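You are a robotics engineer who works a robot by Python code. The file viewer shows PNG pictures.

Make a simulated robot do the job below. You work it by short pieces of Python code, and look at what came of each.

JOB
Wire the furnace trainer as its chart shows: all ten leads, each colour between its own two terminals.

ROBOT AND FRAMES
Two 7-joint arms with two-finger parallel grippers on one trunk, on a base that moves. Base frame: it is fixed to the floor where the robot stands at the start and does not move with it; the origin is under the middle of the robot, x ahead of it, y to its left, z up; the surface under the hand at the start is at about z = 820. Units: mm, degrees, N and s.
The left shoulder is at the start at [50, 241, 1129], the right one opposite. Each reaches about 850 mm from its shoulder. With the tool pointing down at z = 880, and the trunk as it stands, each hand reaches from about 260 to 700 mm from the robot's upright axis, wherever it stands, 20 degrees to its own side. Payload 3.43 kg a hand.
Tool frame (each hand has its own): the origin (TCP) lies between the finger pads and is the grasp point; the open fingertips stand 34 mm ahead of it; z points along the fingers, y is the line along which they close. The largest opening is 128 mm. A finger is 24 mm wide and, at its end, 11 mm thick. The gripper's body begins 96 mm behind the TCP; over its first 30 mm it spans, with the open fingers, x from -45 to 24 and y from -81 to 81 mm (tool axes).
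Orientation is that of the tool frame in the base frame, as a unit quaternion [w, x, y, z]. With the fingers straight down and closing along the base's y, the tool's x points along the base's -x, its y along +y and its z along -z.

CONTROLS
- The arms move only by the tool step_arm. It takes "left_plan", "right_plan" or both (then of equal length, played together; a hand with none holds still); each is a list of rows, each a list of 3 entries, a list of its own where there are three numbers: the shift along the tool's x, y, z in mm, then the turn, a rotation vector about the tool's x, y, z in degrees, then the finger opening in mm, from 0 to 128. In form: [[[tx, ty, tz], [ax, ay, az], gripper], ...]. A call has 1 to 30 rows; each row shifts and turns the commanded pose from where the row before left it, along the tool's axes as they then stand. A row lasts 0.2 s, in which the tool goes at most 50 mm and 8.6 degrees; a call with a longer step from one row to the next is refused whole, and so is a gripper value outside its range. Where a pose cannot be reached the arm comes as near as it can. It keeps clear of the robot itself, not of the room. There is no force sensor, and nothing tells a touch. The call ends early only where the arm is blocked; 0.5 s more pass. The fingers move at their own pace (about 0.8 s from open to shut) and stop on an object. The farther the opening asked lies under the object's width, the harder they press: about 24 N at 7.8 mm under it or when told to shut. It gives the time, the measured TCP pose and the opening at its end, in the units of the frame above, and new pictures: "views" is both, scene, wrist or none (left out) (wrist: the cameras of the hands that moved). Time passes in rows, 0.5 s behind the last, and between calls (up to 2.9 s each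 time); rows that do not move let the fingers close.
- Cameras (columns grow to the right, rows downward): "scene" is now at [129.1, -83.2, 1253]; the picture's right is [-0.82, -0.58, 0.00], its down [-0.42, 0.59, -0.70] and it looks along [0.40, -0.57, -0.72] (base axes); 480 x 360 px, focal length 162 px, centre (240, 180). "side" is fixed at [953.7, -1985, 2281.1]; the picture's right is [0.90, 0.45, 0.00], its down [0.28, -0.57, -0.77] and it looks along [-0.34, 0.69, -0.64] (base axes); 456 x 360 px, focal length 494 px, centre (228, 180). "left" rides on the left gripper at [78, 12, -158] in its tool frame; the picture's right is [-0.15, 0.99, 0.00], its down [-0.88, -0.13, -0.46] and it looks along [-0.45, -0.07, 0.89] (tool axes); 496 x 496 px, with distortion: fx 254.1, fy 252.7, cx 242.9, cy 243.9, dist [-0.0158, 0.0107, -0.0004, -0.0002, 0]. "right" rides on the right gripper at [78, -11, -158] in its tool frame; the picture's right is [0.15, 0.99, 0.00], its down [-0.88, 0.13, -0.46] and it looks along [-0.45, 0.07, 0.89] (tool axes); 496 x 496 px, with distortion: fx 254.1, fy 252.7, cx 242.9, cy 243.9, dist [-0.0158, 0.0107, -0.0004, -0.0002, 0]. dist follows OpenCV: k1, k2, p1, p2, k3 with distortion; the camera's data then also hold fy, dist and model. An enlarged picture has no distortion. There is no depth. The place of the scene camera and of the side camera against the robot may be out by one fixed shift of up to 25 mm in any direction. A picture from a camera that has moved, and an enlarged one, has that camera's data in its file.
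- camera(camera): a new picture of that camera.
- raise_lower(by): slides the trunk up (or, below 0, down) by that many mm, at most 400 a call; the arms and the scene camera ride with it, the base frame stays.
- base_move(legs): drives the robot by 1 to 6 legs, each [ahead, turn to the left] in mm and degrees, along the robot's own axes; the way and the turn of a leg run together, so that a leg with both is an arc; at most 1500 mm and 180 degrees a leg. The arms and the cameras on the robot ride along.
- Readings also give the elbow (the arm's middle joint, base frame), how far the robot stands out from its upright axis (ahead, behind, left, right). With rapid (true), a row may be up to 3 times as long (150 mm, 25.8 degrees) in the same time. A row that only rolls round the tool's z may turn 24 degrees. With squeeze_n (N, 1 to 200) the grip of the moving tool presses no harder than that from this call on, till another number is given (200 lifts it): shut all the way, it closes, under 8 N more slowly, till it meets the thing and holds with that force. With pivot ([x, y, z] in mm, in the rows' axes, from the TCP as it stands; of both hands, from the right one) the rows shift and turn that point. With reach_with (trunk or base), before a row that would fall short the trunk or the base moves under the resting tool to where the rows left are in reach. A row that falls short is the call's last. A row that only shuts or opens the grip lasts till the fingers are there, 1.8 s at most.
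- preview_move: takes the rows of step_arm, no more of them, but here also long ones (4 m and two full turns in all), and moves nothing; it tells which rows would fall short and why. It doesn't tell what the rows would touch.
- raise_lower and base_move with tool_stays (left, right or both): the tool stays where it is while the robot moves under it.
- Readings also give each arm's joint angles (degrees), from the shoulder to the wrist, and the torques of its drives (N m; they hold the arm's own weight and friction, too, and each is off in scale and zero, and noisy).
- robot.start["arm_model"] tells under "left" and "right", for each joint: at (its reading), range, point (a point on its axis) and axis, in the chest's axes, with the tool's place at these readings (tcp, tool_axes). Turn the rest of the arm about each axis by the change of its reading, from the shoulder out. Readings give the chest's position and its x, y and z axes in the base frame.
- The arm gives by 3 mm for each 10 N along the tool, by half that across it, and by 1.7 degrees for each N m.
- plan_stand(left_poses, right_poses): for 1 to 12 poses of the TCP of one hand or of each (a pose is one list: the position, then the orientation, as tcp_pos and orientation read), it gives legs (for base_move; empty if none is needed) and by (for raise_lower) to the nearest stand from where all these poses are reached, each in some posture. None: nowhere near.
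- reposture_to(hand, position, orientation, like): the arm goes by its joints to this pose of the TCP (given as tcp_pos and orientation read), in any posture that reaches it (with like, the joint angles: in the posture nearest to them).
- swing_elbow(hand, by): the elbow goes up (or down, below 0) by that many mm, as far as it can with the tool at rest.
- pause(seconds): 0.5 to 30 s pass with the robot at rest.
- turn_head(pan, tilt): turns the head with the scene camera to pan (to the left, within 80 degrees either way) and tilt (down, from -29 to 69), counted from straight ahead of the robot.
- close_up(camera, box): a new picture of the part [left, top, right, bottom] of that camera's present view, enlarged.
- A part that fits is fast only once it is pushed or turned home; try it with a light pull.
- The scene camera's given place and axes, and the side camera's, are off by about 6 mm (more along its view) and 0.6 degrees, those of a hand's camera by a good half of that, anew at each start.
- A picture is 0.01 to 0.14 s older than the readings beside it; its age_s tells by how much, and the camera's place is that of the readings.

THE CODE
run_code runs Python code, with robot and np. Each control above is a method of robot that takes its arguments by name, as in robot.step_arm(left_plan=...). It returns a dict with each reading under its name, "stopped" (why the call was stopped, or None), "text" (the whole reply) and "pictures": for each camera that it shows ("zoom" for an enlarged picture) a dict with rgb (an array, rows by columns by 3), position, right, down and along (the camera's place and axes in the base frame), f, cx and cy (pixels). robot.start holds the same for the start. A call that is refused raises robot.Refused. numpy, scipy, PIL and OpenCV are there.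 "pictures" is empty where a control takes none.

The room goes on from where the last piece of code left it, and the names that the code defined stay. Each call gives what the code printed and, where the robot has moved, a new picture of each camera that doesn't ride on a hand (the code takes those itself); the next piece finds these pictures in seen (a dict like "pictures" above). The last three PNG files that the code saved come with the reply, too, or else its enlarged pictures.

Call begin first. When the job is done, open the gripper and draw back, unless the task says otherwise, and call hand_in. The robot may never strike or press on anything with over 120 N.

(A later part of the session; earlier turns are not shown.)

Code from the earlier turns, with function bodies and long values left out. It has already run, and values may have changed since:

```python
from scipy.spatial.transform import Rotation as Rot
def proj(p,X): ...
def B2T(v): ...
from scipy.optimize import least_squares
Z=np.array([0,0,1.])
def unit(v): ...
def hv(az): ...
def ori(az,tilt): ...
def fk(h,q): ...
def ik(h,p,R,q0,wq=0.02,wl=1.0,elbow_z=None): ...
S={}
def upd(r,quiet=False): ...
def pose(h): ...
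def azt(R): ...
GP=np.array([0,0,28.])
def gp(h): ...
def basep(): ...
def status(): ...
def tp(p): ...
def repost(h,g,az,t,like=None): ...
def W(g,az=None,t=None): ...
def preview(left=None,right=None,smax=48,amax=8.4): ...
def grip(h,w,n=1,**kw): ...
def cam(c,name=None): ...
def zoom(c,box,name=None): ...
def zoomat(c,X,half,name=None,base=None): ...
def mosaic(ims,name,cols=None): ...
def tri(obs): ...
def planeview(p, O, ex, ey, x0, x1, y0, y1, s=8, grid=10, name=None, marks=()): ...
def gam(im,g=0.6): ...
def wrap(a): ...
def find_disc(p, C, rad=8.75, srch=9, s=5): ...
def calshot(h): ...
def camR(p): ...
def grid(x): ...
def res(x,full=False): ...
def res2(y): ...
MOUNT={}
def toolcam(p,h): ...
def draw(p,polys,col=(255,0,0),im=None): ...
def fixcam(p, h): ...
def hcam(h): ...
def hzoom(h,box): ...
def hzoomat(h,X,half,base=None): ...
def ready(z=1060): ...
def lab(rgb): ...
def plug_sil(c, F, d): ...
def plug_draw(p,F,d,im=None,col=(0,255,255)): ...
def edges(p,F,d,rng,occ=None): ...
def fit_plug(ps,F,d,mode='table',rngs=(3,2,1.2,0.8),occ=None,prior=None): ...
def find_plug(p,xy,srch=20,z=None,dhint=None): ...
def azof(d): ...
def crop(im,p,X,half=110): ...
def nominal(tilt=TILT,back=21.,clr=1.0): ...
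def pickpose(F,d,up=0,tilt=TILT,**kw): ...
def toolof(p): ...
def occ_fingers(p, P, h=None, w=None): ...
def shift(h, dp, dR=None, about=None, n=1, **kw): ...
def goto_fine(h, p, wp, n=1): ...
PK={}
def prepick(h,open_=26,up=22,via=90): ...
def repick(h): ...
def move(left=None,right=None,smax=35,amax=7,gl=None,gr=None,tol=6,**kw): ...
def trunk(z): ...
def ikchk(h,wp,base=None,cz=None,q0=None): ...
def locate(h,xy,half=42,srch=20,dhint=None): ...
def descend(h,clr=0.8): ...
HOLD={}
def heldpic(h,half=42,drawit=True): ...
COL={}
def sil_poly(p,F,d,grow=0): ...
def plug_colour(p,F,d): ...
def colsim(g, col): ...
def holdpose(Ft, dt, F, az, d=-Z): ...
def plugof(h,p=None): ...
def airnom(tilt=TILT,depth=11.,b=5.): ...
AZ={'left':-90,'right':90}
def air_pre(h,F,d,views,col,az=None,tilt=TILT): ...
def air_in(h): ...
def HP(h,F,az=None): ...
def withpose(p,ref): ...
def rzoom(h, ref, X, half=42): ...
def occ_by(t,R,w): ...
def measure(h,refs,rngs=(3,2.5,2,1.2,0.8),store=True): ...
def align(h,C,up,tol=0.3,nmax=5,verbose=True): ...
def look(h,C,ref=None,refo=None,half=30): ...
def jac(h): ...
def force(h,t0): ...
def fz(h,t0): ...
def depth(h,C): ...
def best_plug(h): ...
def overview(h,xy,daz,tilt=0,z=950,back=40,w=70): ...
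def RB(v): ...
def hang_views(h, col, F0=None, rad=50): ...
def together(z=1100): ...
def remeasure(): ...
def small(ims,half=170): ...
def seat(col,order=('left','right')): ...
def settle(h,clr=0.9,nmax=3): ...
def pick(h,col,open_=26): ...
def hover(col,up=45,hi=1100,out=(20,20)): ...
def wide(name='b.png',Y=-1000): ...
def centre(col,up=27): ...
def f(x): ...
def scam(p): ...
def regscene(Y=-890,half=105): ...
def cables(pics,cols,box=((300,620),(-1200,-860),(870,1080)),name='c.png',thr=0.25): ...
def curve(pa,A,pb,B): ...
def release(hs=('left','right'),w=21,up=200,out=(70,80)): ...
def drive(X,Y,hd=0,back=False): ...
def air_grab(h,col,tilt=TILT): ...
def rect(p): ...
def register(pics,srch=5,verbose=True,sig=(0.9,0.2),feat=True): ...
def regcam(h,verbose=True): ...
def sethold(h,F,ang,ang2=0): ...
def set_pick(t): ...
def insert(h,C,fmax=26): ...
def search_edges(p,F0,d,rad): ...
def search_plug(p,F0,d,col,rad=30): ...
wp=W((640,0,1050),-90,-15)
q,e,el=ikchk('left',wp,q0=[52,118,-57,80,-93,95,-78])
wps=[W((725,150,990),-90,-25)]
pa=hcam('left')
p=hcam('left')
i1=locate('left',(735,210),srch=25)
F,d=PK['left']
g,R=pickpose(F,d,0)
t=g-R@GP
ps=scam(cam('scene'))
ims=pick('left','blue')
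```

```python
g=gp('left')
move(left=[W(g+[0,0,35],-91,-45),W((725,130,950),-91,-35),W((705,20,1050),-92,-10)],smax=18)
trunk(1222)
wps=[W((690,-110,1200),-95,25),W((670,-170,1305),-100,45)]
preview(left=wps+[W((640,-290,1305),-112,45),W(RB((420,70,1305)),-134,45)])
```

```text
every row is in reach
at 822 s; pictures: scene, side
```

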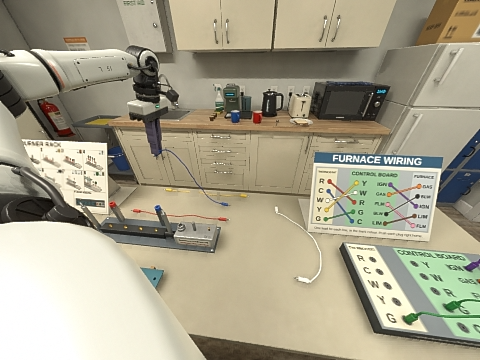

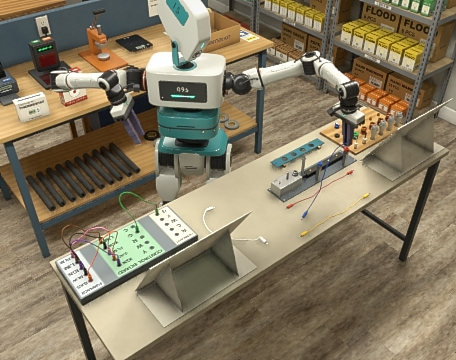

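```python
move(left=wps,smax=16)
move(left=[W((640,-290,1305),-112,45),W(RB((420,70,1305)),-134,45)],smax=20)
upd(robot.turn_head(pan=0,tilt=42))
upd(robot.base_move(legs=[[0,24]]));print(basep())
upd(robot.pause(seconds=5))
ims=hang_views('right','blue');mosaic(ims,'a.png');status()
```

```text
[  38.73 -298.61  -20.5 ]
scores 0.7937672 0.7439458 miss [0.05 0.05] F [ 437.06 -436.38  993.96] d [ 0.04  0.06 -1.  ] fit 0.89 off [8.41 7.24 2.94]
left gp [ 450.33 -385.25 1303.67] az/tilt/roll [-110.89   44.91   -0.07] grip 11.4 q [-28. 141.  52.  90. -10.  71. -56.] elb [ 352.   33. 1433.]
right gp [ 356.07 -489.05 1032.32] az/tilt/roll [69.64 55.19 -0.15] grip 59.7 q [ 77.  68. -82. 124. -57.  46. -50.] elb [  26. -853. 1191.]
base [  38.73 -298.61  -20.4 ] chest z 1218.6 t 848.7
at 849 s; pictures: scene, side, a.png
```

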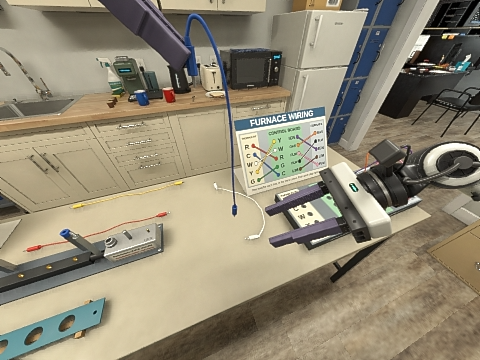

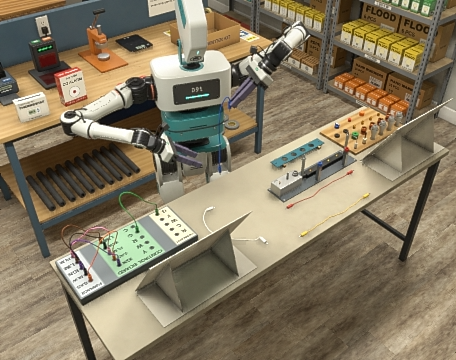

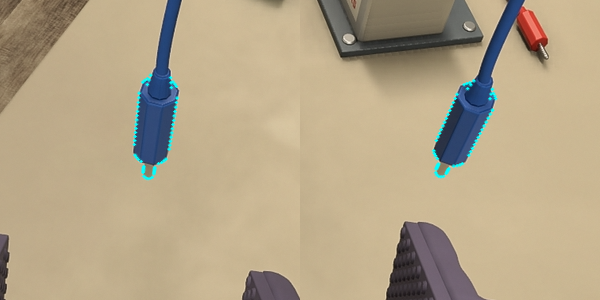

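```python
a=basep()[2]
move(right=W(RB((340,-330,1100)),90+a,30))
g=RB((400,130,1320))
try:
    r=repost('left',g,-90+a,45,like=[126,55,-92,88,-35,85,-42])
except robot.Refused as e: print(e)
status()
```

```text
it found no way there; nothing moved
left gp [ 450.29 -385.16 1303.67] az/tilt/roll [-110.89   44.91   -0.07] grip 11.4 q [-28. 141.  52.  91. -10.  71. -56.] elb [ 352.   34. 1432.]
right gp [ 238.21 -726.21 1099.47] az/tilt/roll [69.6  30.08  0.31] grip 59.7 q [ 90.  89. -69. 111. -55.  96. -61.] elb [ -90. -840. 1227.]
base [  38.73 -298.61  -20.4 ] chest z 1218.3 t 850.9
at 851 s; pictures: scene, side
```

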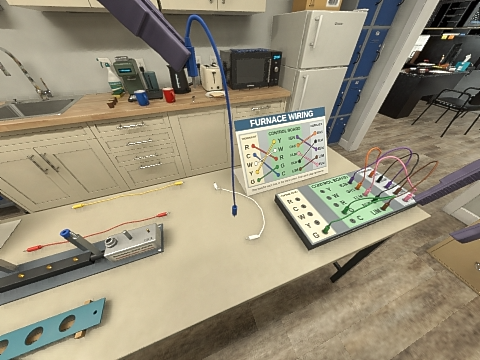

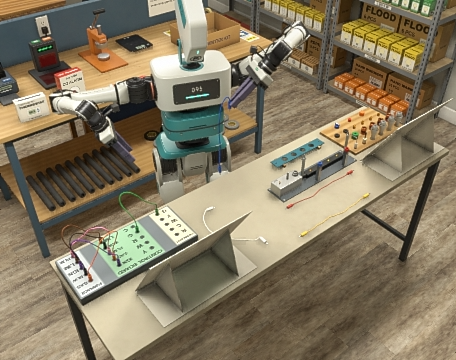

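```python
def dev(h,qa,qb):
    pa_,pb_=fk(h,qa)[0],fk(h,qb)[0];P=np.array([fk(h,qa+(qb-qa)*t)[0] for t in np.linspace(0,1,21)])
    return np.linalg.norm(P-np.linspace(pa_,pb_,21),axis=1).max(),(P[:,2].min()-min(pa_[2],pb_[2]))
cz=1218
for g,t in[((300,330,1310),50),((260,350,1320),55),((330,380,1310),50),((250,400,1310),50),((300,450,1300),45)]:
    R=ori(-90,t);p=np.array(g)-R@GP-[0,0,cz]
    qa,ea,_=ik('left',p,R,[-10,115,35,90,-10,90,-70],wq=0.02);qb,eb,_=ik('left',p,R,[110,80,-85,90,-20,90,-60],wq=0.02)
    print(g,qa.round(0),round(ea,1),qb.round(0),round(eb,1),dev('left',qa,qb))
```

```text
(300, 330, 1310) [ 18. 117.   4.  89. -11. 104. -72.] 0.0 [136.  82. -90.  89. -29. 112. -48.] 0.0 (np.float64(62.37237849657679), np.float64(-27.74444106132472))
(260, 350, 1320) [ 32. 120. -13.  89.  -5. 108. -77.] 0.0 [ 155.   88. -105.   89.  -24.  115.  -45.] 1.3 (np.float64(57.36182605056833), np.float64(-31.73097777632364))
(330, 380, 1310) [  5. 121.   6.  73.  -9. 110. -83.] 0.0 [ 168.   74. -137.   74.  -25.  115.  -66.] 0.5 (np.float64(105.12355229760678), np.float64(-70.5493924145295))
(250, 400, 1310) [ 27. 127. -19.  81.  -6. 115. -89.] 0.0 [ 28. 124. -17.  81.  -8. 115. -87.] 0.1 (np.float64(0.026415269455674288), np.float64(-0.012079711575665897))
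(300, 450, 1300) [   5.  136.  -23.   67.   -0.  115. -109.] 10.6 [   5.  136.  -23.   67.   -0.  115. -109.] 10.6 (np.float64(2.1764654124899367e-06), np.float64(0.0))
at 851 s; pictures: none, as the robot has not moved
```

```python
move(right=W(RB((330,-250,1150)),90+a,30))
upd(robot.base_move(legs=[[0,-25]]));a=basep()[2];print(basep())
move(left=W(RB((300,330,1312)),-90+a,50),smax=18);status()
try:
    r=repost('left',RB((320,290,1312)),-90+a,50,like=[130,78,-90,89,-29,108,-48])
except robot.Refused as e: print(e)
status()
```

```text
[  39.08 -301.98  -46.3 ]
left gp [ 481.11 -291.27 1311.21] az/tilt/roll [-136.46   49.76   -0.03] grip 11.4 q [ -3. 101.  42.  89. -24. 108. -55.] elb [ 476.   25. 1291.]
right gp [  90.91 -712.34 1147.59] az/tilt/roll [43.83 29.74 -0.01] grip 59.7 q [ 94.  79. -64. 117. -52.  95. -42.] elb [-269. -768. 1239.]
base [  38.99 -302.02  -46.4 ] chest z 1222.9 t 858.4
it found no way there; nothing moved
left gp [ 481.11 -291.27 1311.21] az/tilt/roll [-136.46   49.76   -0.03] grip 11.4 q [ -3. 101.  42.  89. -24. 108. -55.] elb [ 476.   25. 1291.]
right gp [  90.91 -712.34 1147.59] az/tilt/roll [43.83 29.74 -0.01] grip 59.7 q [ 94.  79. -64. 117. -52.  95. -42.] elb [-269. -768. 1239.]
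base [  38.99 -302.02  -46.4 ] chest z 1222.9 t 858.4
at 859 s; pictures: scene, side
```

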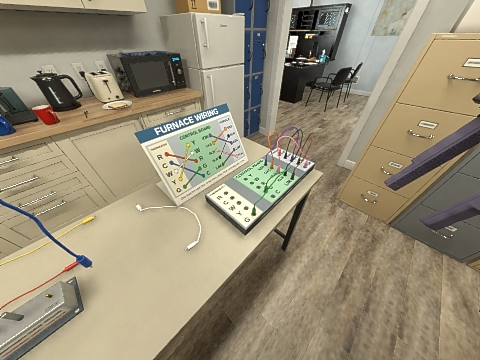

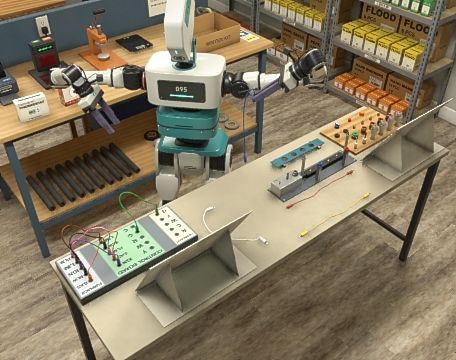

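```python
def ikfix(h,wp,q1,q0):
    x,y,a=basep();cz=S['chest position'][2];Rz=Rot.from_euler('z',a,degrees=True).as_matrix()
    p=Rz.T@(wp[0]-wp[1]@GP-[x,y,cz]);R=Rz.T@wp[1]
    def f(v):
        pp,RR,_=fk(h,np.r_[q1,v]);return np.r_[pp-p,Rot.from_matrix(RR@R.T).as_rotvec()*300]
    s=least_squares(f,q0);return np.r_[q1,s.x],np.linalg.norm(s.fun)
g=gp('left');az,t,_=azt(pose('left')[1]);q=np.array(S['left_joint angles'])
for q1 in(10,30,50,70,90,110,130):
    q,e=ikfix('left',W(g,az,t),q1,q[1:]);print(q.round(0),round(e,1))
```

```text
[ 10. 104.  26.  90. -21. 107. -58.] 0.0
[ 30. 109.   0.  94. -17. 103. -65.] 18.3
[ 50.  86.   0.  97. -31. 111. -44.] 30.3
[ 70.  64.   0.  91. -42. 126. -24.] 6.2
[ 90.  79. -36.  90. -33. 116. -40.] 0.0
[110.  82. -60.  90. -31. 113. -44.] 0.0
[130.  83. -83.  90. -29. 112. -47.] 0.0
at 859 s; pictures: none, as the robot has not moved
```

```python
qa=np.array(S['left_joint angles']);done=False
for gg,t in[((330,240,1320),58),((300,250,1325),65),((300,280,1330),70),((330,200,1310),50),((300,300,1340),60)]:
    wp=W(RB(gg),-90+a,t);qb,e,_=ikchk('left',wp,q0=[110,75,-65,90,-30,95,-45]);dv=dev('left',qa,qb);print(gg,t,qb.round(0),round(e,1),np.round(dv))
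    if dv[0]<130 and e<1:
        try:
            r=repost('left',RB(gg),-90+a,t,like=qb);done=True;break
        except robot.Refused as e: print(e)
status()
```

```text
(330, 240, 1320) 58 [109.  79. -66.  98. -27.  95. -42.] 0.0 [ 42. -12.]
it found no way there; nothing moved
(300, 250, 1325) 65 [108.  87. -66. 103. -20.  92. -46.] 0.0 [28. -4.]
it found no way there; nothing moved
(300, 280, 1330) 70 [107.  90. -68.  99. -16.  94. -51.] 0.0 [23. -1.]
it found no way there; nothing moved
(330, 200, 1310) 50 [113.  72. -66. 103. -33.  93. -34.] 0.0 [ 51. -16.]
it found no way there; nothing moved
(300, 300, 1340) 60 [ 150.   84. -107.   91.  -20.  103.  -48.] 0.0 [37. -3.]
it found no way there; nothing moved
left gp [ 481.11 -291.27 1311.21] az/tilt/roll [-136.46   49.76   -0.03] grip 11.4 q [ -3. 101.  42.  89. -24. 108. -55.] elb [ 476.   25. 1291.]
right gp [  90.91 -712.34 1147.59] az/tilt/roll [43.83 29.74 -0.01] grip 59.7 q [ 94.  79. -64. 117. -52.  95. -42.] elb [-269. -768. 1239.]
base [  38.99 -302.02  -46.4 ] chest z 1222.9 t 858.4
at 861 s; pictures: scene, side
```

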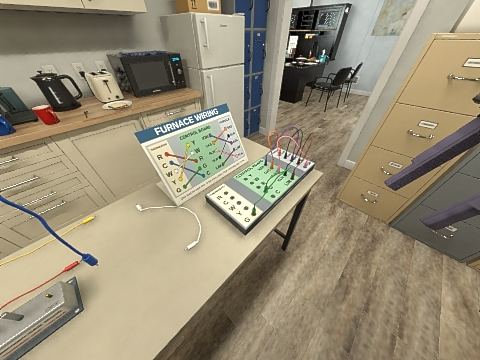

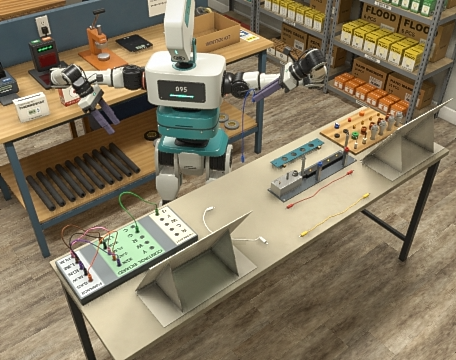

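```python
Rt=ori(-90,55)
def f(v): return Rot.from_matrix(fk('left',np.r_[42,90,0,92,v])[1]@Rt.T).as_rotvec()
v=least_squares(f,[-20,105,-55]).x;qs=np.r_[42,90,0,92,v];p,R,_=fk('left',qs);g=p+R@GP+[0,0,S['chest position'][2]];print(qs,g)
move(left=W(RB(g),-90+a,55),smax=15);status()
for by in(60,-120,-80):
    r=upd(robot.swing_elbow(hand='left',by=by));print(by,np.array(S['left_joint angles']),B2T(S['left_elbow']),gp('left'))
```

```text
[ 42.    90.     0.    92.   -27.12 110.8  -52.6 ] [ 288.24  344.46 1285.99]
left gp [ 489.38 -272.2  1288.7 ] az/tilt/roll [-136.42   54.91   -0.07] grip 11.4 q [ -0.  91.  42.  91. -27. 111. -54.] elb [ 483.   31. 1240.]
right gp [  90.95 -712.19 1147.69] az/tilt/roll [43.94 29.73  0.02] grip 59.7 q [ 94.  79. -64. 117. -52.  95. -42.] elb [-269. -768. 1239.]
base [  38.99 -302.02  -46.4 ] chest z 1222.9 t 862.6
60 [ 32.8 103.7  -5.   91.  -18.2 105.7 -67. ] [ 444.7    52.45 1295.8 ] [ 489.43 -272.52 1288.34]
-120 [ 28.8  90.7  11.6  91.1 -26.8 110.6 -54.2] [ 479.02   33.26 1244.5 ] [ 489.38 -272.45 1288.35]
-80 [ 28.7  90.8  11.6  91.1 -26.7 110.6 -54.2] [ 479.02   33.26 1244.5 ] [ 489.45 -272.53 1288.55]
at 866 s; pictures: scene, side
```

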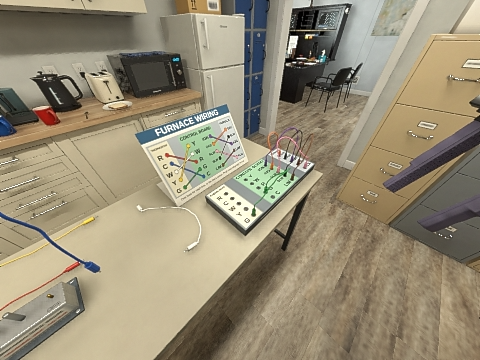

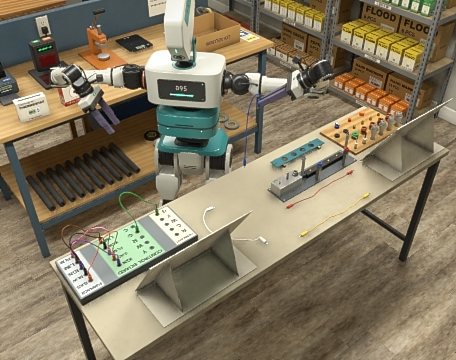

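```python
move(left=W(RB((315,290,1250)),-90+a,55),smax=10);print(np.array(S['left_joint angles']))
upd(robot.swing_elbow(hand='left',by=-40));print(np.array(S['left_joint angles']))
move(left=W(RB((370,170,1240)),-90+a,50),smax=12);print(np.array(S['left_joint angles']));status()
```

```text
[ 23.6  92.8   6.8 101.7 -27.4  96.3 -58.8]
[ 23.3  91.5   7.9 101.9 -28.4  96.7 -57.9]
[-11.4 121.3  26.4 108.1 -11.4  69.1 -68.9]
left gp [ 416.46 -453.81 1238.47] az/tilt/roll [-135.94   49.91   -0.02] grip 11.4 q [-11. 121.  26. 108. -11.  69. -69.] elb [ 471.  -27. 1389.]
right gp [  91.03 -712.38 1147.59] az/tilt/roll [43.94 29.73  0.02] grip 59.7 q [ 94.  79. -64. 118. -53.  94. -42.] elb [-270. -764. 1244.]
base [  38.99 -302.02  -46.4 ] chest z 1228.9 t 872.8
at 873 s; pictures: scene, side
```

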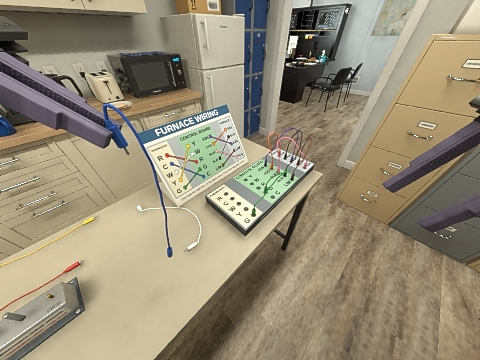

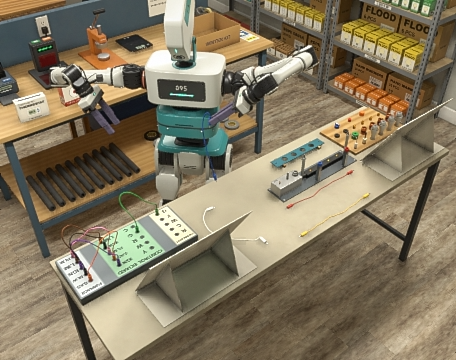

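```python
r=preview(left=[W(RB((410,70,1120)),-90+a,45),W(RB((460,70,900)),-90+a,45),W(RB((400,70,875)),-90+a,45),W(RB((500,70,875)),-90+a,45)])
r=preview(left=[W(RB((400,160,1120)),-90+a,45),W(RB((420,160,875)),-90+a,45),W(RB((330,160,875)),-90+a,45)])
```

```text
left hand would fall short: row 9, 12, 13, 14 (row 9: joint 1, 2 at its end (1 is at the shoulder); short by 20.0 mm and 0.0 degrees; another posture of the arm reaches the last pose; with reach_with the robot looks for a place from which the rows are in reach)
every row is in reach
at 877 s; pictures: scene, side
```

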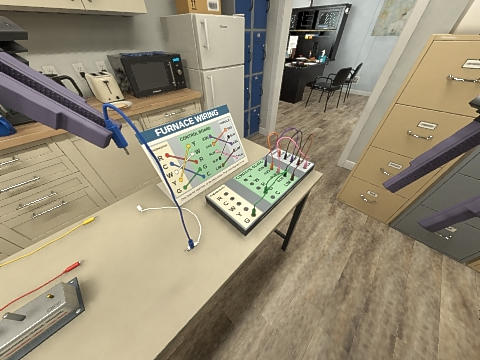

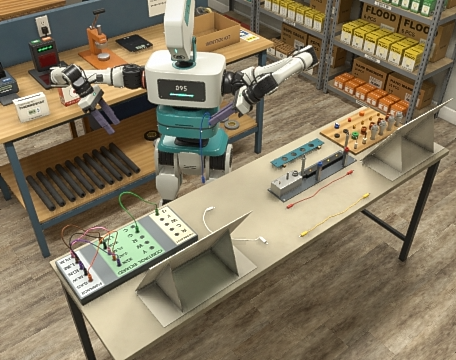

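```python
move(left=W(RB((410,90,1305)),-90+a,45),smax=15)
upd(robot.base_move(legs=[[0,28]]));a=basep()[2];print(basep())
upd(robot.pause(seconds=5))
ims=hang_views('right','blue')
i0=air_grab('right','blue',tilt=55.)
move(left=[HP('left',RB((400,140,1150)),-90+a),HP('left',RB((390,130,1020)),-90+a)],right=[HP('right',RB((400,10,1130)),90+a),HP('right',RB((390,50,1285)),90+a)],smax=18)
grip('left',50);g=gp('left');move(left=[W(g+hv(90+a)*70+Z*10),W(RB((330,300,1100)),-90+a,35)],smax=15)
mosaic(ims+small(i0,150),'a.png');status()
```

```text
[  35.89 -302.47  -18.6 ]
scores 0.7934632 0.7481317 miss [0.38 0.38] F [ 444.3  -393.26  995.45] d [ 0.04  0.06 -1.  ] fit 0.99 off [ 9.16 12.07  0.78]
right air plug [ 445.04 -392.76  995.67] was [ 444.3  -393.26  995.45] miss [0.57 0.51 0.11] score 0.68 1.0
width 11.6
left gp [ 446.63 -125.62 1098.22] az/tilt/roll [-108.66   34.84    0.23] grip 50.8 q [  5.  87.  15. 115. -53.  93. -58.] elb [ 280.  199. 1213.]
right gp [ 422.95 -381.46 1301.88] az/tilt/roll [71.4  35.07 -0.3 ] grip 11.6 q [114.  22. -65.  87. -58.  89. -11.] elb [ 227. -727. 1346.]
base [  35.98 -302.43  -18.6 ] chest z 1221.7 t 905.5
at 905 s; pictures: scene, side, a.png
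```

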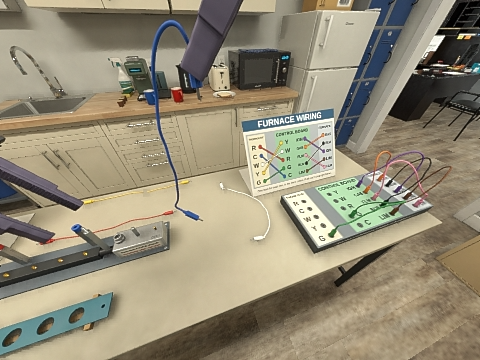

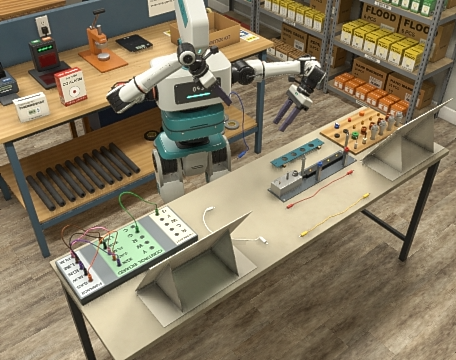

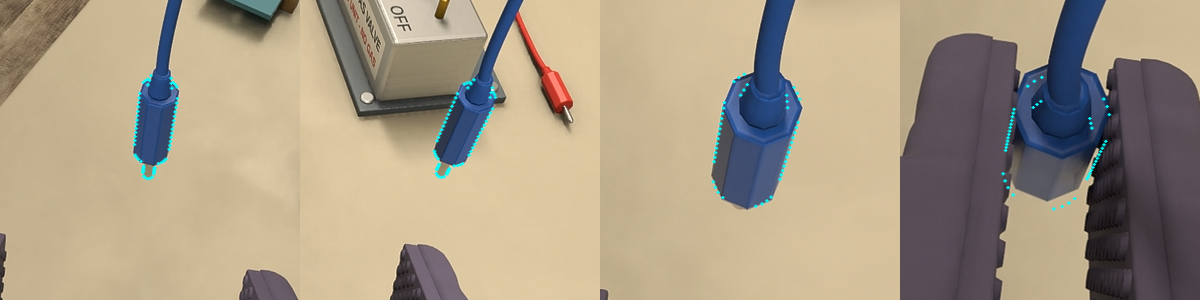

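```python
try: r=repost('left',RB((350,250,1100)),-90+a,35,like=[110,75,-90,115,-55,85,-50])
except robot.Refused as e: print(e)
status()
X=plugof('right')[0]+[0,30,-290];z1=zoomat('scene',X,45);upd(robot.pause(seconds=20));z2=zoomat('scene',X,45)
mosaic([z1,z2,cam('left')],'a.png')
```

```text
left gp [ 448.11 -176.94 1100.16] az/tilt/roll [-108.67   34.98   -0.1 ] grip 50.8 q [ 88.  84. -70. 118. -54.  85. -53.] elb [ 308.  186. 1236.]
right gp [ 423.19 -380.8  1302.28] az/tilt/roll [71.4  35.07 -0.3 ] grip 11.6 q [113.  23. -66.  88. -58.  88. -11.] elb [ 227. -729. 1349.]
base [  35.85 -302.38  -18.6 ] chest z 1228.1 t 909.5
at 930 s; pictures: scene, side, a.png
```

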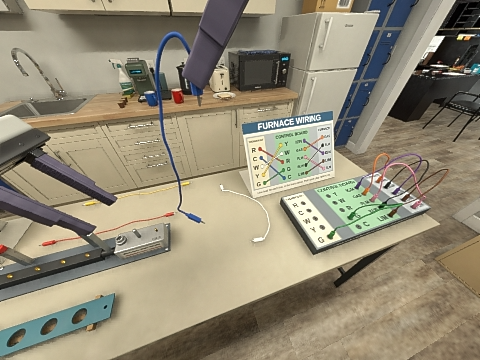

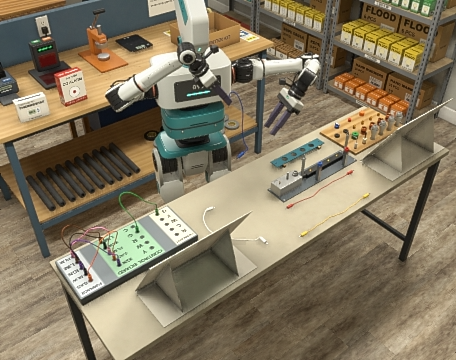

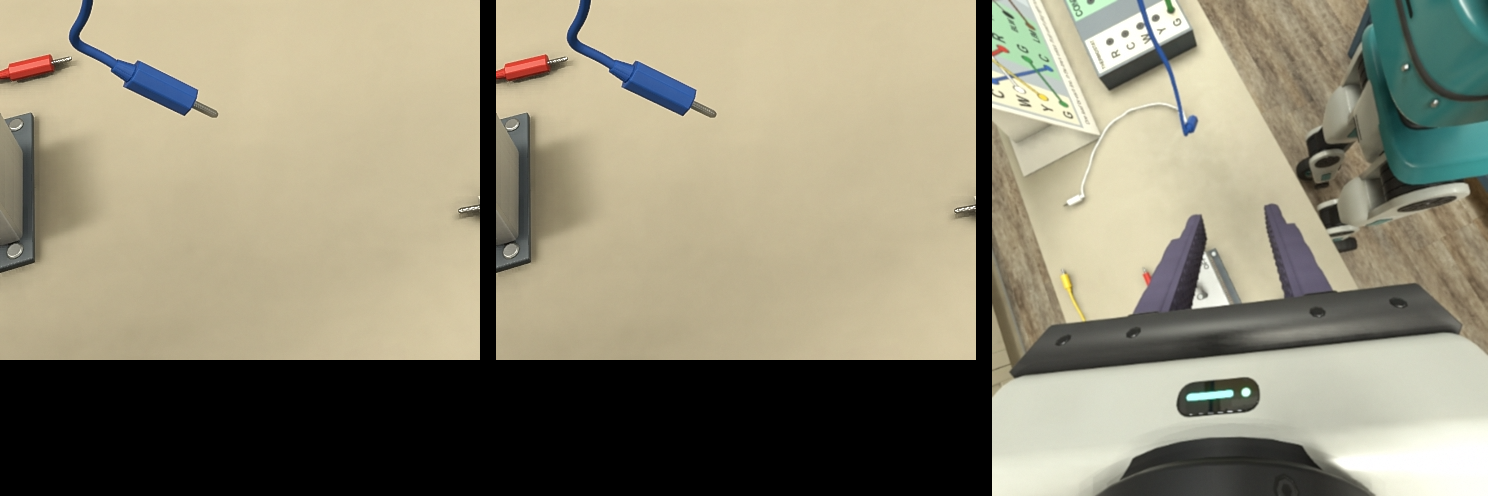

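```python
ref=scam(z2);pl=hcam('left');zl=hzoom('left',[160,90,240,170])
Fq=plugof('right')[0];move(right=HP('right',RB((410,-30,1325)),90+a),smax=12);upd(robot.pause(seconds=4))
dF=plugof('right')[0]-Fq
Fg=tri([(ref,(193,103)),(pl,(200,122))]);print(Fg)
F0=Fg[0]+dF;d0=unit(hv(-90+a)*np.sin(np.radians(55))-Z*np.cos(np.radians(55)))
Rz=Rot.from_euler('z',a,degrees=True);zs=[]
for off,az,t in(([65,95,55],-128,65),([-50,115,50],-90,65)):
    move(left=W(F0+Rz.apply(off),az+a,t),gl=60);upd(robot.pause(seconds=0.7));zs.append(hzoomat('left',F0-d0*10,60))
zh=scam(zoomat('scene',F0+[0,0,-25],42))
r=[search_plug(z,F0,d0,COL['blue'],30) for z in zs];X,e=tri([(z,proj(z,q[0])) for z,q in zip(zs,r)]);print(X,e,[q[2] for q in r])
F,d,qy=fit_plug(zs,X,unit(r[0][1]+r[1][1]),mode='free',rngs=(4,3,3,2,1.2,0.8));print(F,d,qy,azof(d)-a,np.degrees(np.arccos(-d[2])))
mosaic([plug_draw(z,F,d) for z in zs+[zh]],'a.png')
```

```text
(array([ 438.53, -339.91, 1018.13]), array([1.74, 1.74]))
[ 428.57 -416.38 1061.12] [0.54 0.54] [np.float32(0.708805), np.float32(0.70205736)]
[ 427.56 -416.58 1059.56] [-0.3  -0.7  -0.65] 0.6950855831247923 -94.23466479174968 49.62487324203566
at 942 s; pictures: scene, side, a.png
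```

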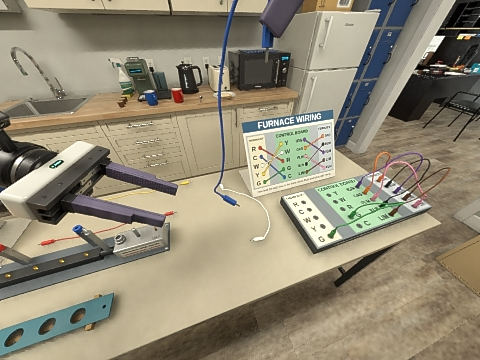

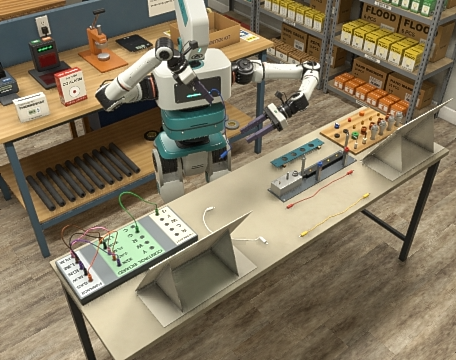

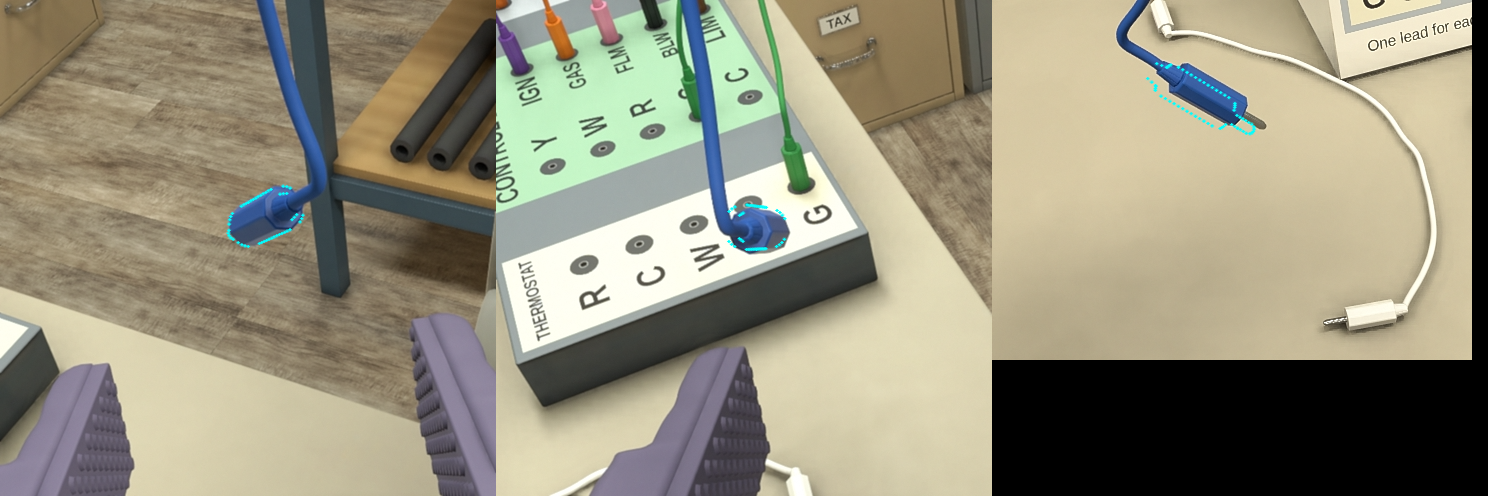

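```python
vs=[(z,proj(z,fit_plug([z],F,d,mode='free',rngs=(2,1.5,1),prior=[2,2,2,1,1,1,.3])[0])) for z in zs]
azg=azof(d);Ft,dt=airnom(48.)
preview(left=[holdpose(Ft,dt,F-hv(azg)*45,azg,d),holdpose(Ft,dt,F,azg,d)])
i1=air_pre('left',F,d,vs,'blue',az=azg,tilt=48.);assert np.linalg.norm(PK['leftA'][0]-F)<5
i2=air_in('left');zh=zoomat('scene',F+[0,0,-25],30)
mosaic([i1,i2,zh],'a.png');status()
```

```text
every row is in reach
left air plug [ 427.2  -416.95 1057.84] was [ 427.56 -416.58 1059.56] miss [0.35 0.83 0.5 ] score 0.52 0.98
left gp [ 431.92 -407.43 1070.13] az/tilt/roll [-112.8    91.7    -0.13] grip 39.4 q [  51.   55.  -69.  102.  -16.   50. -101.] elb [ 385.   91. 1106.]
right gp [ 415.65 -461.01 1339.46] az/tilt/roll [71.26 35.33  0.29] grip 11.6 q [115.  29. -62.  80. -55.  99. -19.] elb [ 200. -750. 1350.]
base [  35.94 -302.34  -18.6 ] chest z 1223.8 t 944.4
at 944 s; pictures: scene, side, a.png
```

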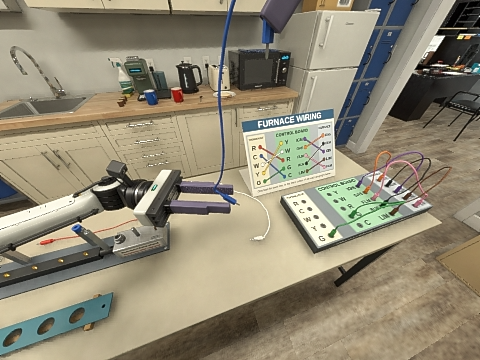

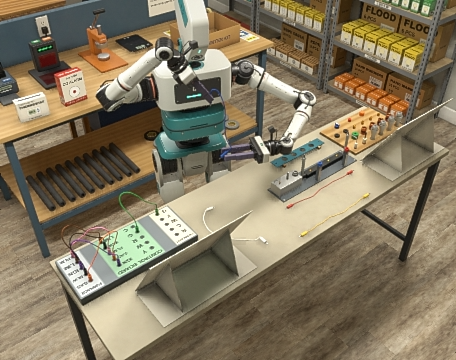

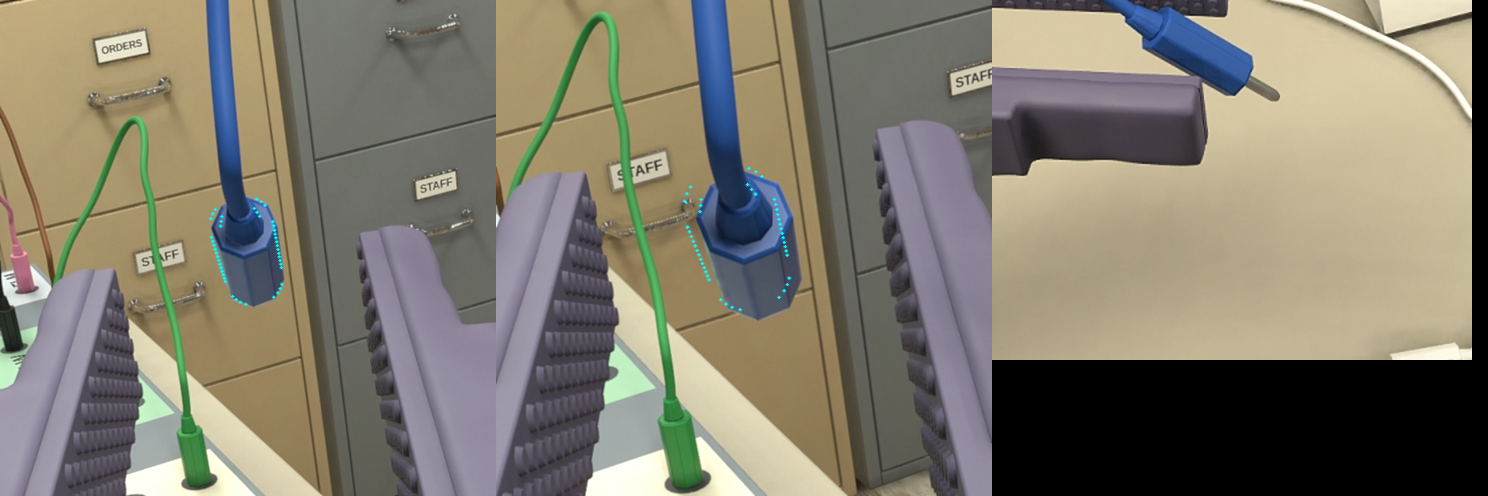

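```python
grip('left',0);print(S['left_grip_width']);assert 10<S['left_grip_width']<13.5
move(left=HP('left',RB((415,50,1080)),-90+a),right=HP('right',RB((415,-60,1250)),90+a),smax=18)
together(1110);drive(0,-780,0)
move(left=[HP('left',(473,-690,1090)),HP('left',(473,-680,960))],right=[HP('right',(440,-800,1110)),HP('right',(500,-790,1000))],smax=22)
upd(robot.pause(seconds=1))
ims=remeasure();mosaic(small(ims),'a.png')
ref,ps=regscene();zs=withpose(scam(zoomat('scene',(380,-790,940),50,base=ps)),ref)
pl=hzoom('left',[180,0,450,270]);pr=hzoom('right',[40,60,310,330]);mosaic([pl,pr,zs],'b.png')
```

```text
11.7
base [  -0.06 -778.35    1.6 ]
 reg left n 64 corr [-0.48  0.03  0.96 -0.05  0.02 -0.05] rms 0.04
 reg right n 30 corr [-0.19  0.31 -1.34  0.   -0.07  0.03] rms 0.02
left in hand [-10.95   0.08  39.87] angle [41.09 -1.49] change [-0.09  1.13  1.34] fit 0.87
right in hand [-8.16 -0.32 44.74] angle [35.97 -0.51] change [-0.32  1.65 -1.59] fit 0.92
 reg None n 8 corr [0.07 0.26 0.22 0.27 0.36 0.58] rms 0.03
at 964 s; pictures: scene, side, a.png, b.png
```

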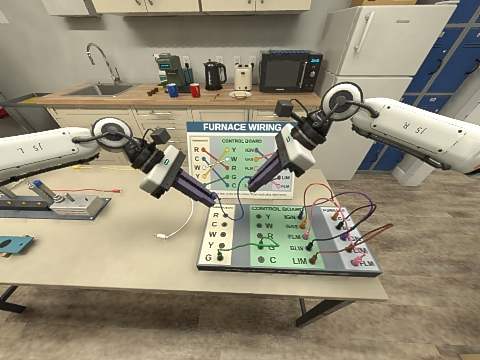

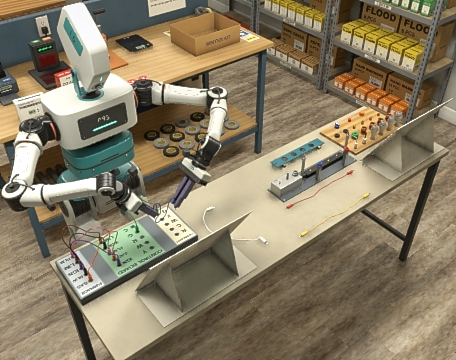

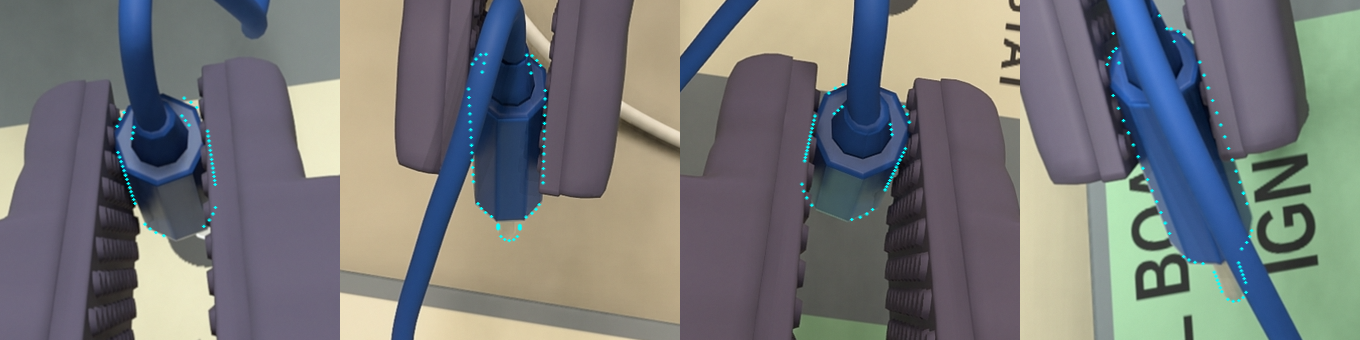

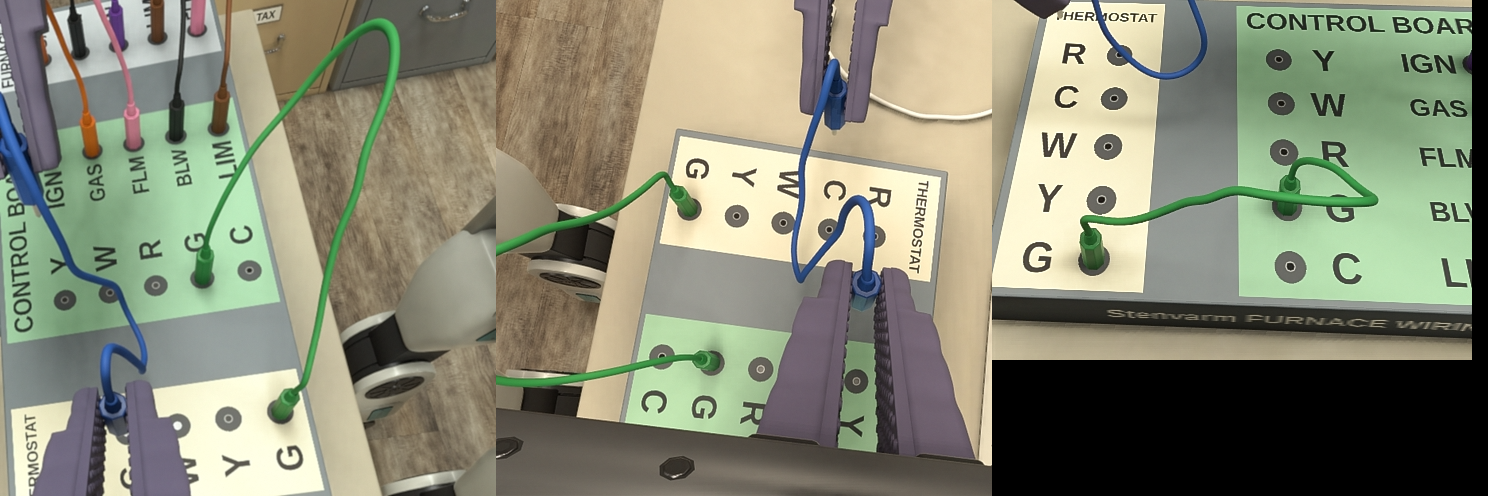

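```python
def spread(half,z=1130,ang=45,X=400):
    y=basep()[1];wp={}
    for h,sg in(('left',1),('right',-1)):
        d=np.array([0,sg*np.sin(np.radians(ang)),-np.cos(np.radians(ang))]);F=np.array([X,y+sg*half,z])+36*d
        wp[h]=holdpose(*HOLD[h],F,AZ[h],d)
    return wp
move(left=HP('left',(440,-680,1090)),right=HP('right',(440,-840,1110)),smax=20)
move(**spread(150),smax=15);z1=zoom('scene',[130,110,350,275])
move(**spread(160),smax=5);z2=zoom('scene',[130,110,350,275])
mosaic([z1,z2],'a.png')
```

```text
at 969 s; pictures: scene, side, a.png
```

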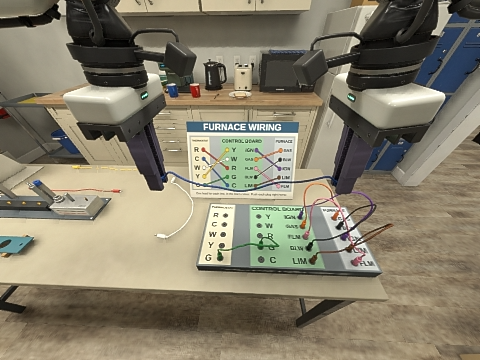

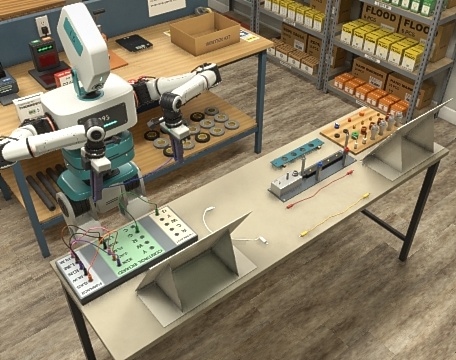

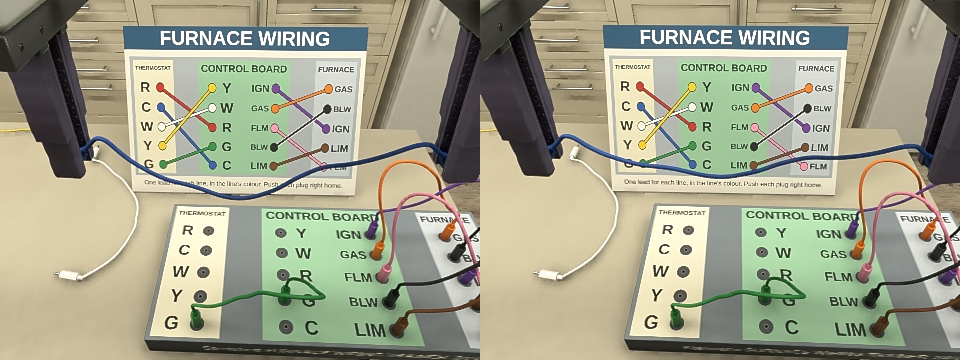

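```python
move(**spread(165,ang=55),smax=4);z1=zoom('scene',[130,110,350,275]);print(S['left_grip_width'],S['right_grip_width'])
upd(robot.pause(seconds=20))
move(**spread(150,ang=10),smax=8);z2=zoom('scene',[130,90,350,255])
move(**spread(80,ang=0),smax=10);z3=zoom('scene',[130,90,350,255])
mosaic([z1,z2,z3],'a.png')
```

```text
11.6 11.5
at 994 s; pictures: scene, side, a.png
```

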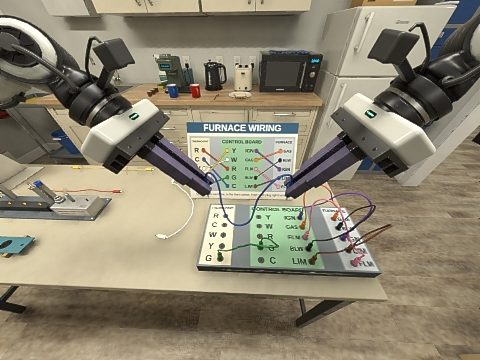

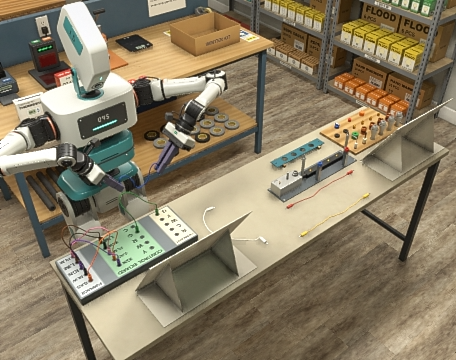

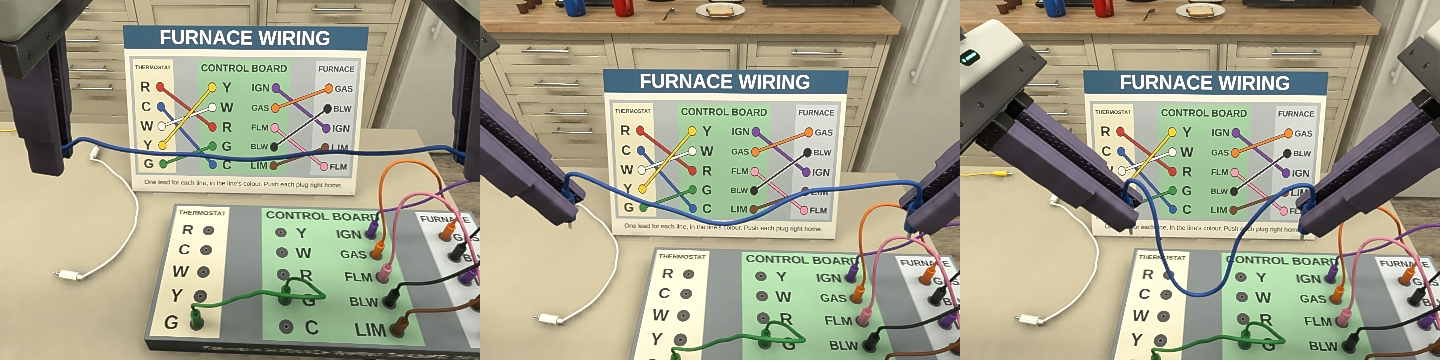

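```python
move(left=HP('left',(430,-620,1080)),right=HP('right',(430,-740,1180)),smax=18)
move(left=HP('left',(430,-610,1000)),right=HP('right',(430,-650,1290)),smax=15);z1=zoom('scene',[70,0,350,210])
move(right=HP('right',(430,-640,1308)),smax=5);z2=zoom('scene',[70,0,350,210]);upd(robot.pause(seconds=3))
move(left=HP('left',(440,-640,1090)),right=HP('right',(420,-765,1110)),smax=15);z3=zoom('scene',[70,0,350,210])
mosaic([z1,z2,z3],'a.png')
```

```text
at 1008 s; pictures: scene, side, a.png
```

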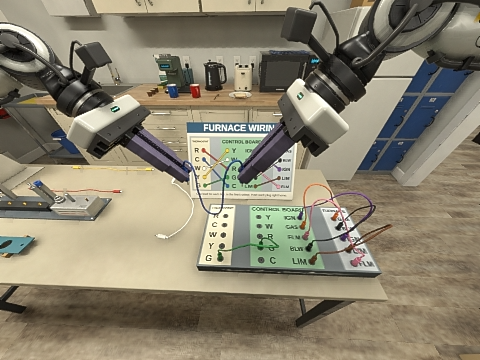

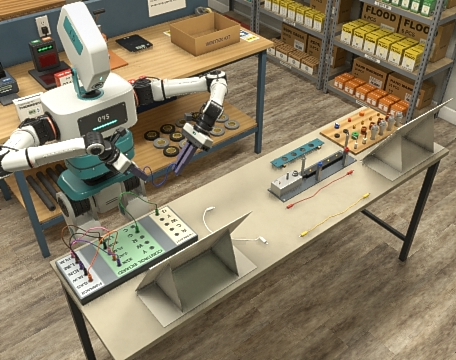

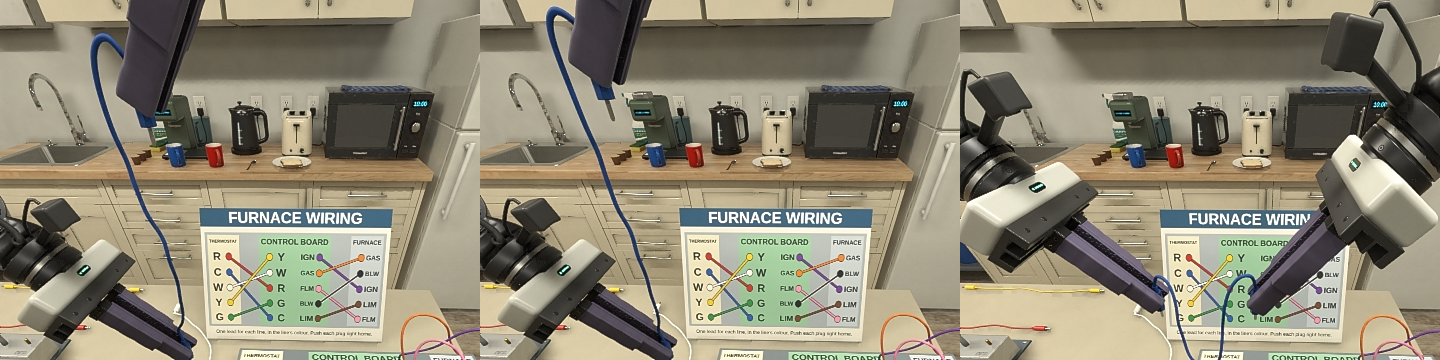

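```python
curve(pl,[(212,230),(240,185),(290,120),(345,45),(380,22),(393,60),(370,140),(340,230),(318,320)],zs,[(298,190),(298,178),(308,162),(325,162),(355,178),(384,198),(360,203),(300,199),(240,190),(200,200),(150,218),(95,220)])
```

```text
(212, 230) [[399.0, -823.0, 910.0], [400.0, -824.0, 912.0], [393.0, -843.0, 885.0]]
(240, 185) [[385.0, -823.0, 944.0], [385.0, -829.0, 940.0], [377.0, -847.0, 918.0]]
(290, 120) [[366.0, -824.0, 981.0], [366.0, -825.0, 980.0], [362.0, -838.0, 970.0], [356.0, -846.0, 961.0], [356.0, -844.0, 962.0]]
(345, 45) [[345.0, -834.0, 1006.0], [340.0, -844.0, 998.0], [340.0, -838.0, 1000.0]]
(380, 22) [[342.0, -817.0, 1025.0], [342.0, -818.0, 1025.0], [337.0, -830.0, 1018.0], [332.0, -835.0, 1012.0], [332.0, -834.0, 1012.0]]
(393, 60) [[335.0, -807.0, 1016.0], [337.0, -806.0, 1018.0], [332.0, -812.0, 1012.0], [332.0, -809.0, 1013.0]]
(370, 140) [[342.0, -787.0, 997.0], [342.0, -784.0, 999.0]]
(340, 230) [[350.0, -764.0, 968.0]]
(318, 320) [[356.0, -734.0, 934.0]]
at 1008 s; pictures: none, as the robot has not moved
```

```python
move(left=HP('left',(473,-695,1110)),right=HP('right',(300,-812,1120)),smax=18)
move(left=HP('left',(473,-697,1010)),right=HP('right',(298,-815,990)),smax=12);z1=zoom('scene',[170,170,330,290])
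move(left=HP('left',(473,-699,935)),right=HP('right',(305,-818,915)),smax=10);z2=zoom('scene',[170,170,330,290])
move(left=HP('left',(473,-703,905)),right=HP('right',(360,-822,900)),smax=8)
mosaic([z1,z2],'a.png');wide('b.png',Y=-790)
```

```text
at 1016 s; pictures: scene, side, a.png, b.png
```

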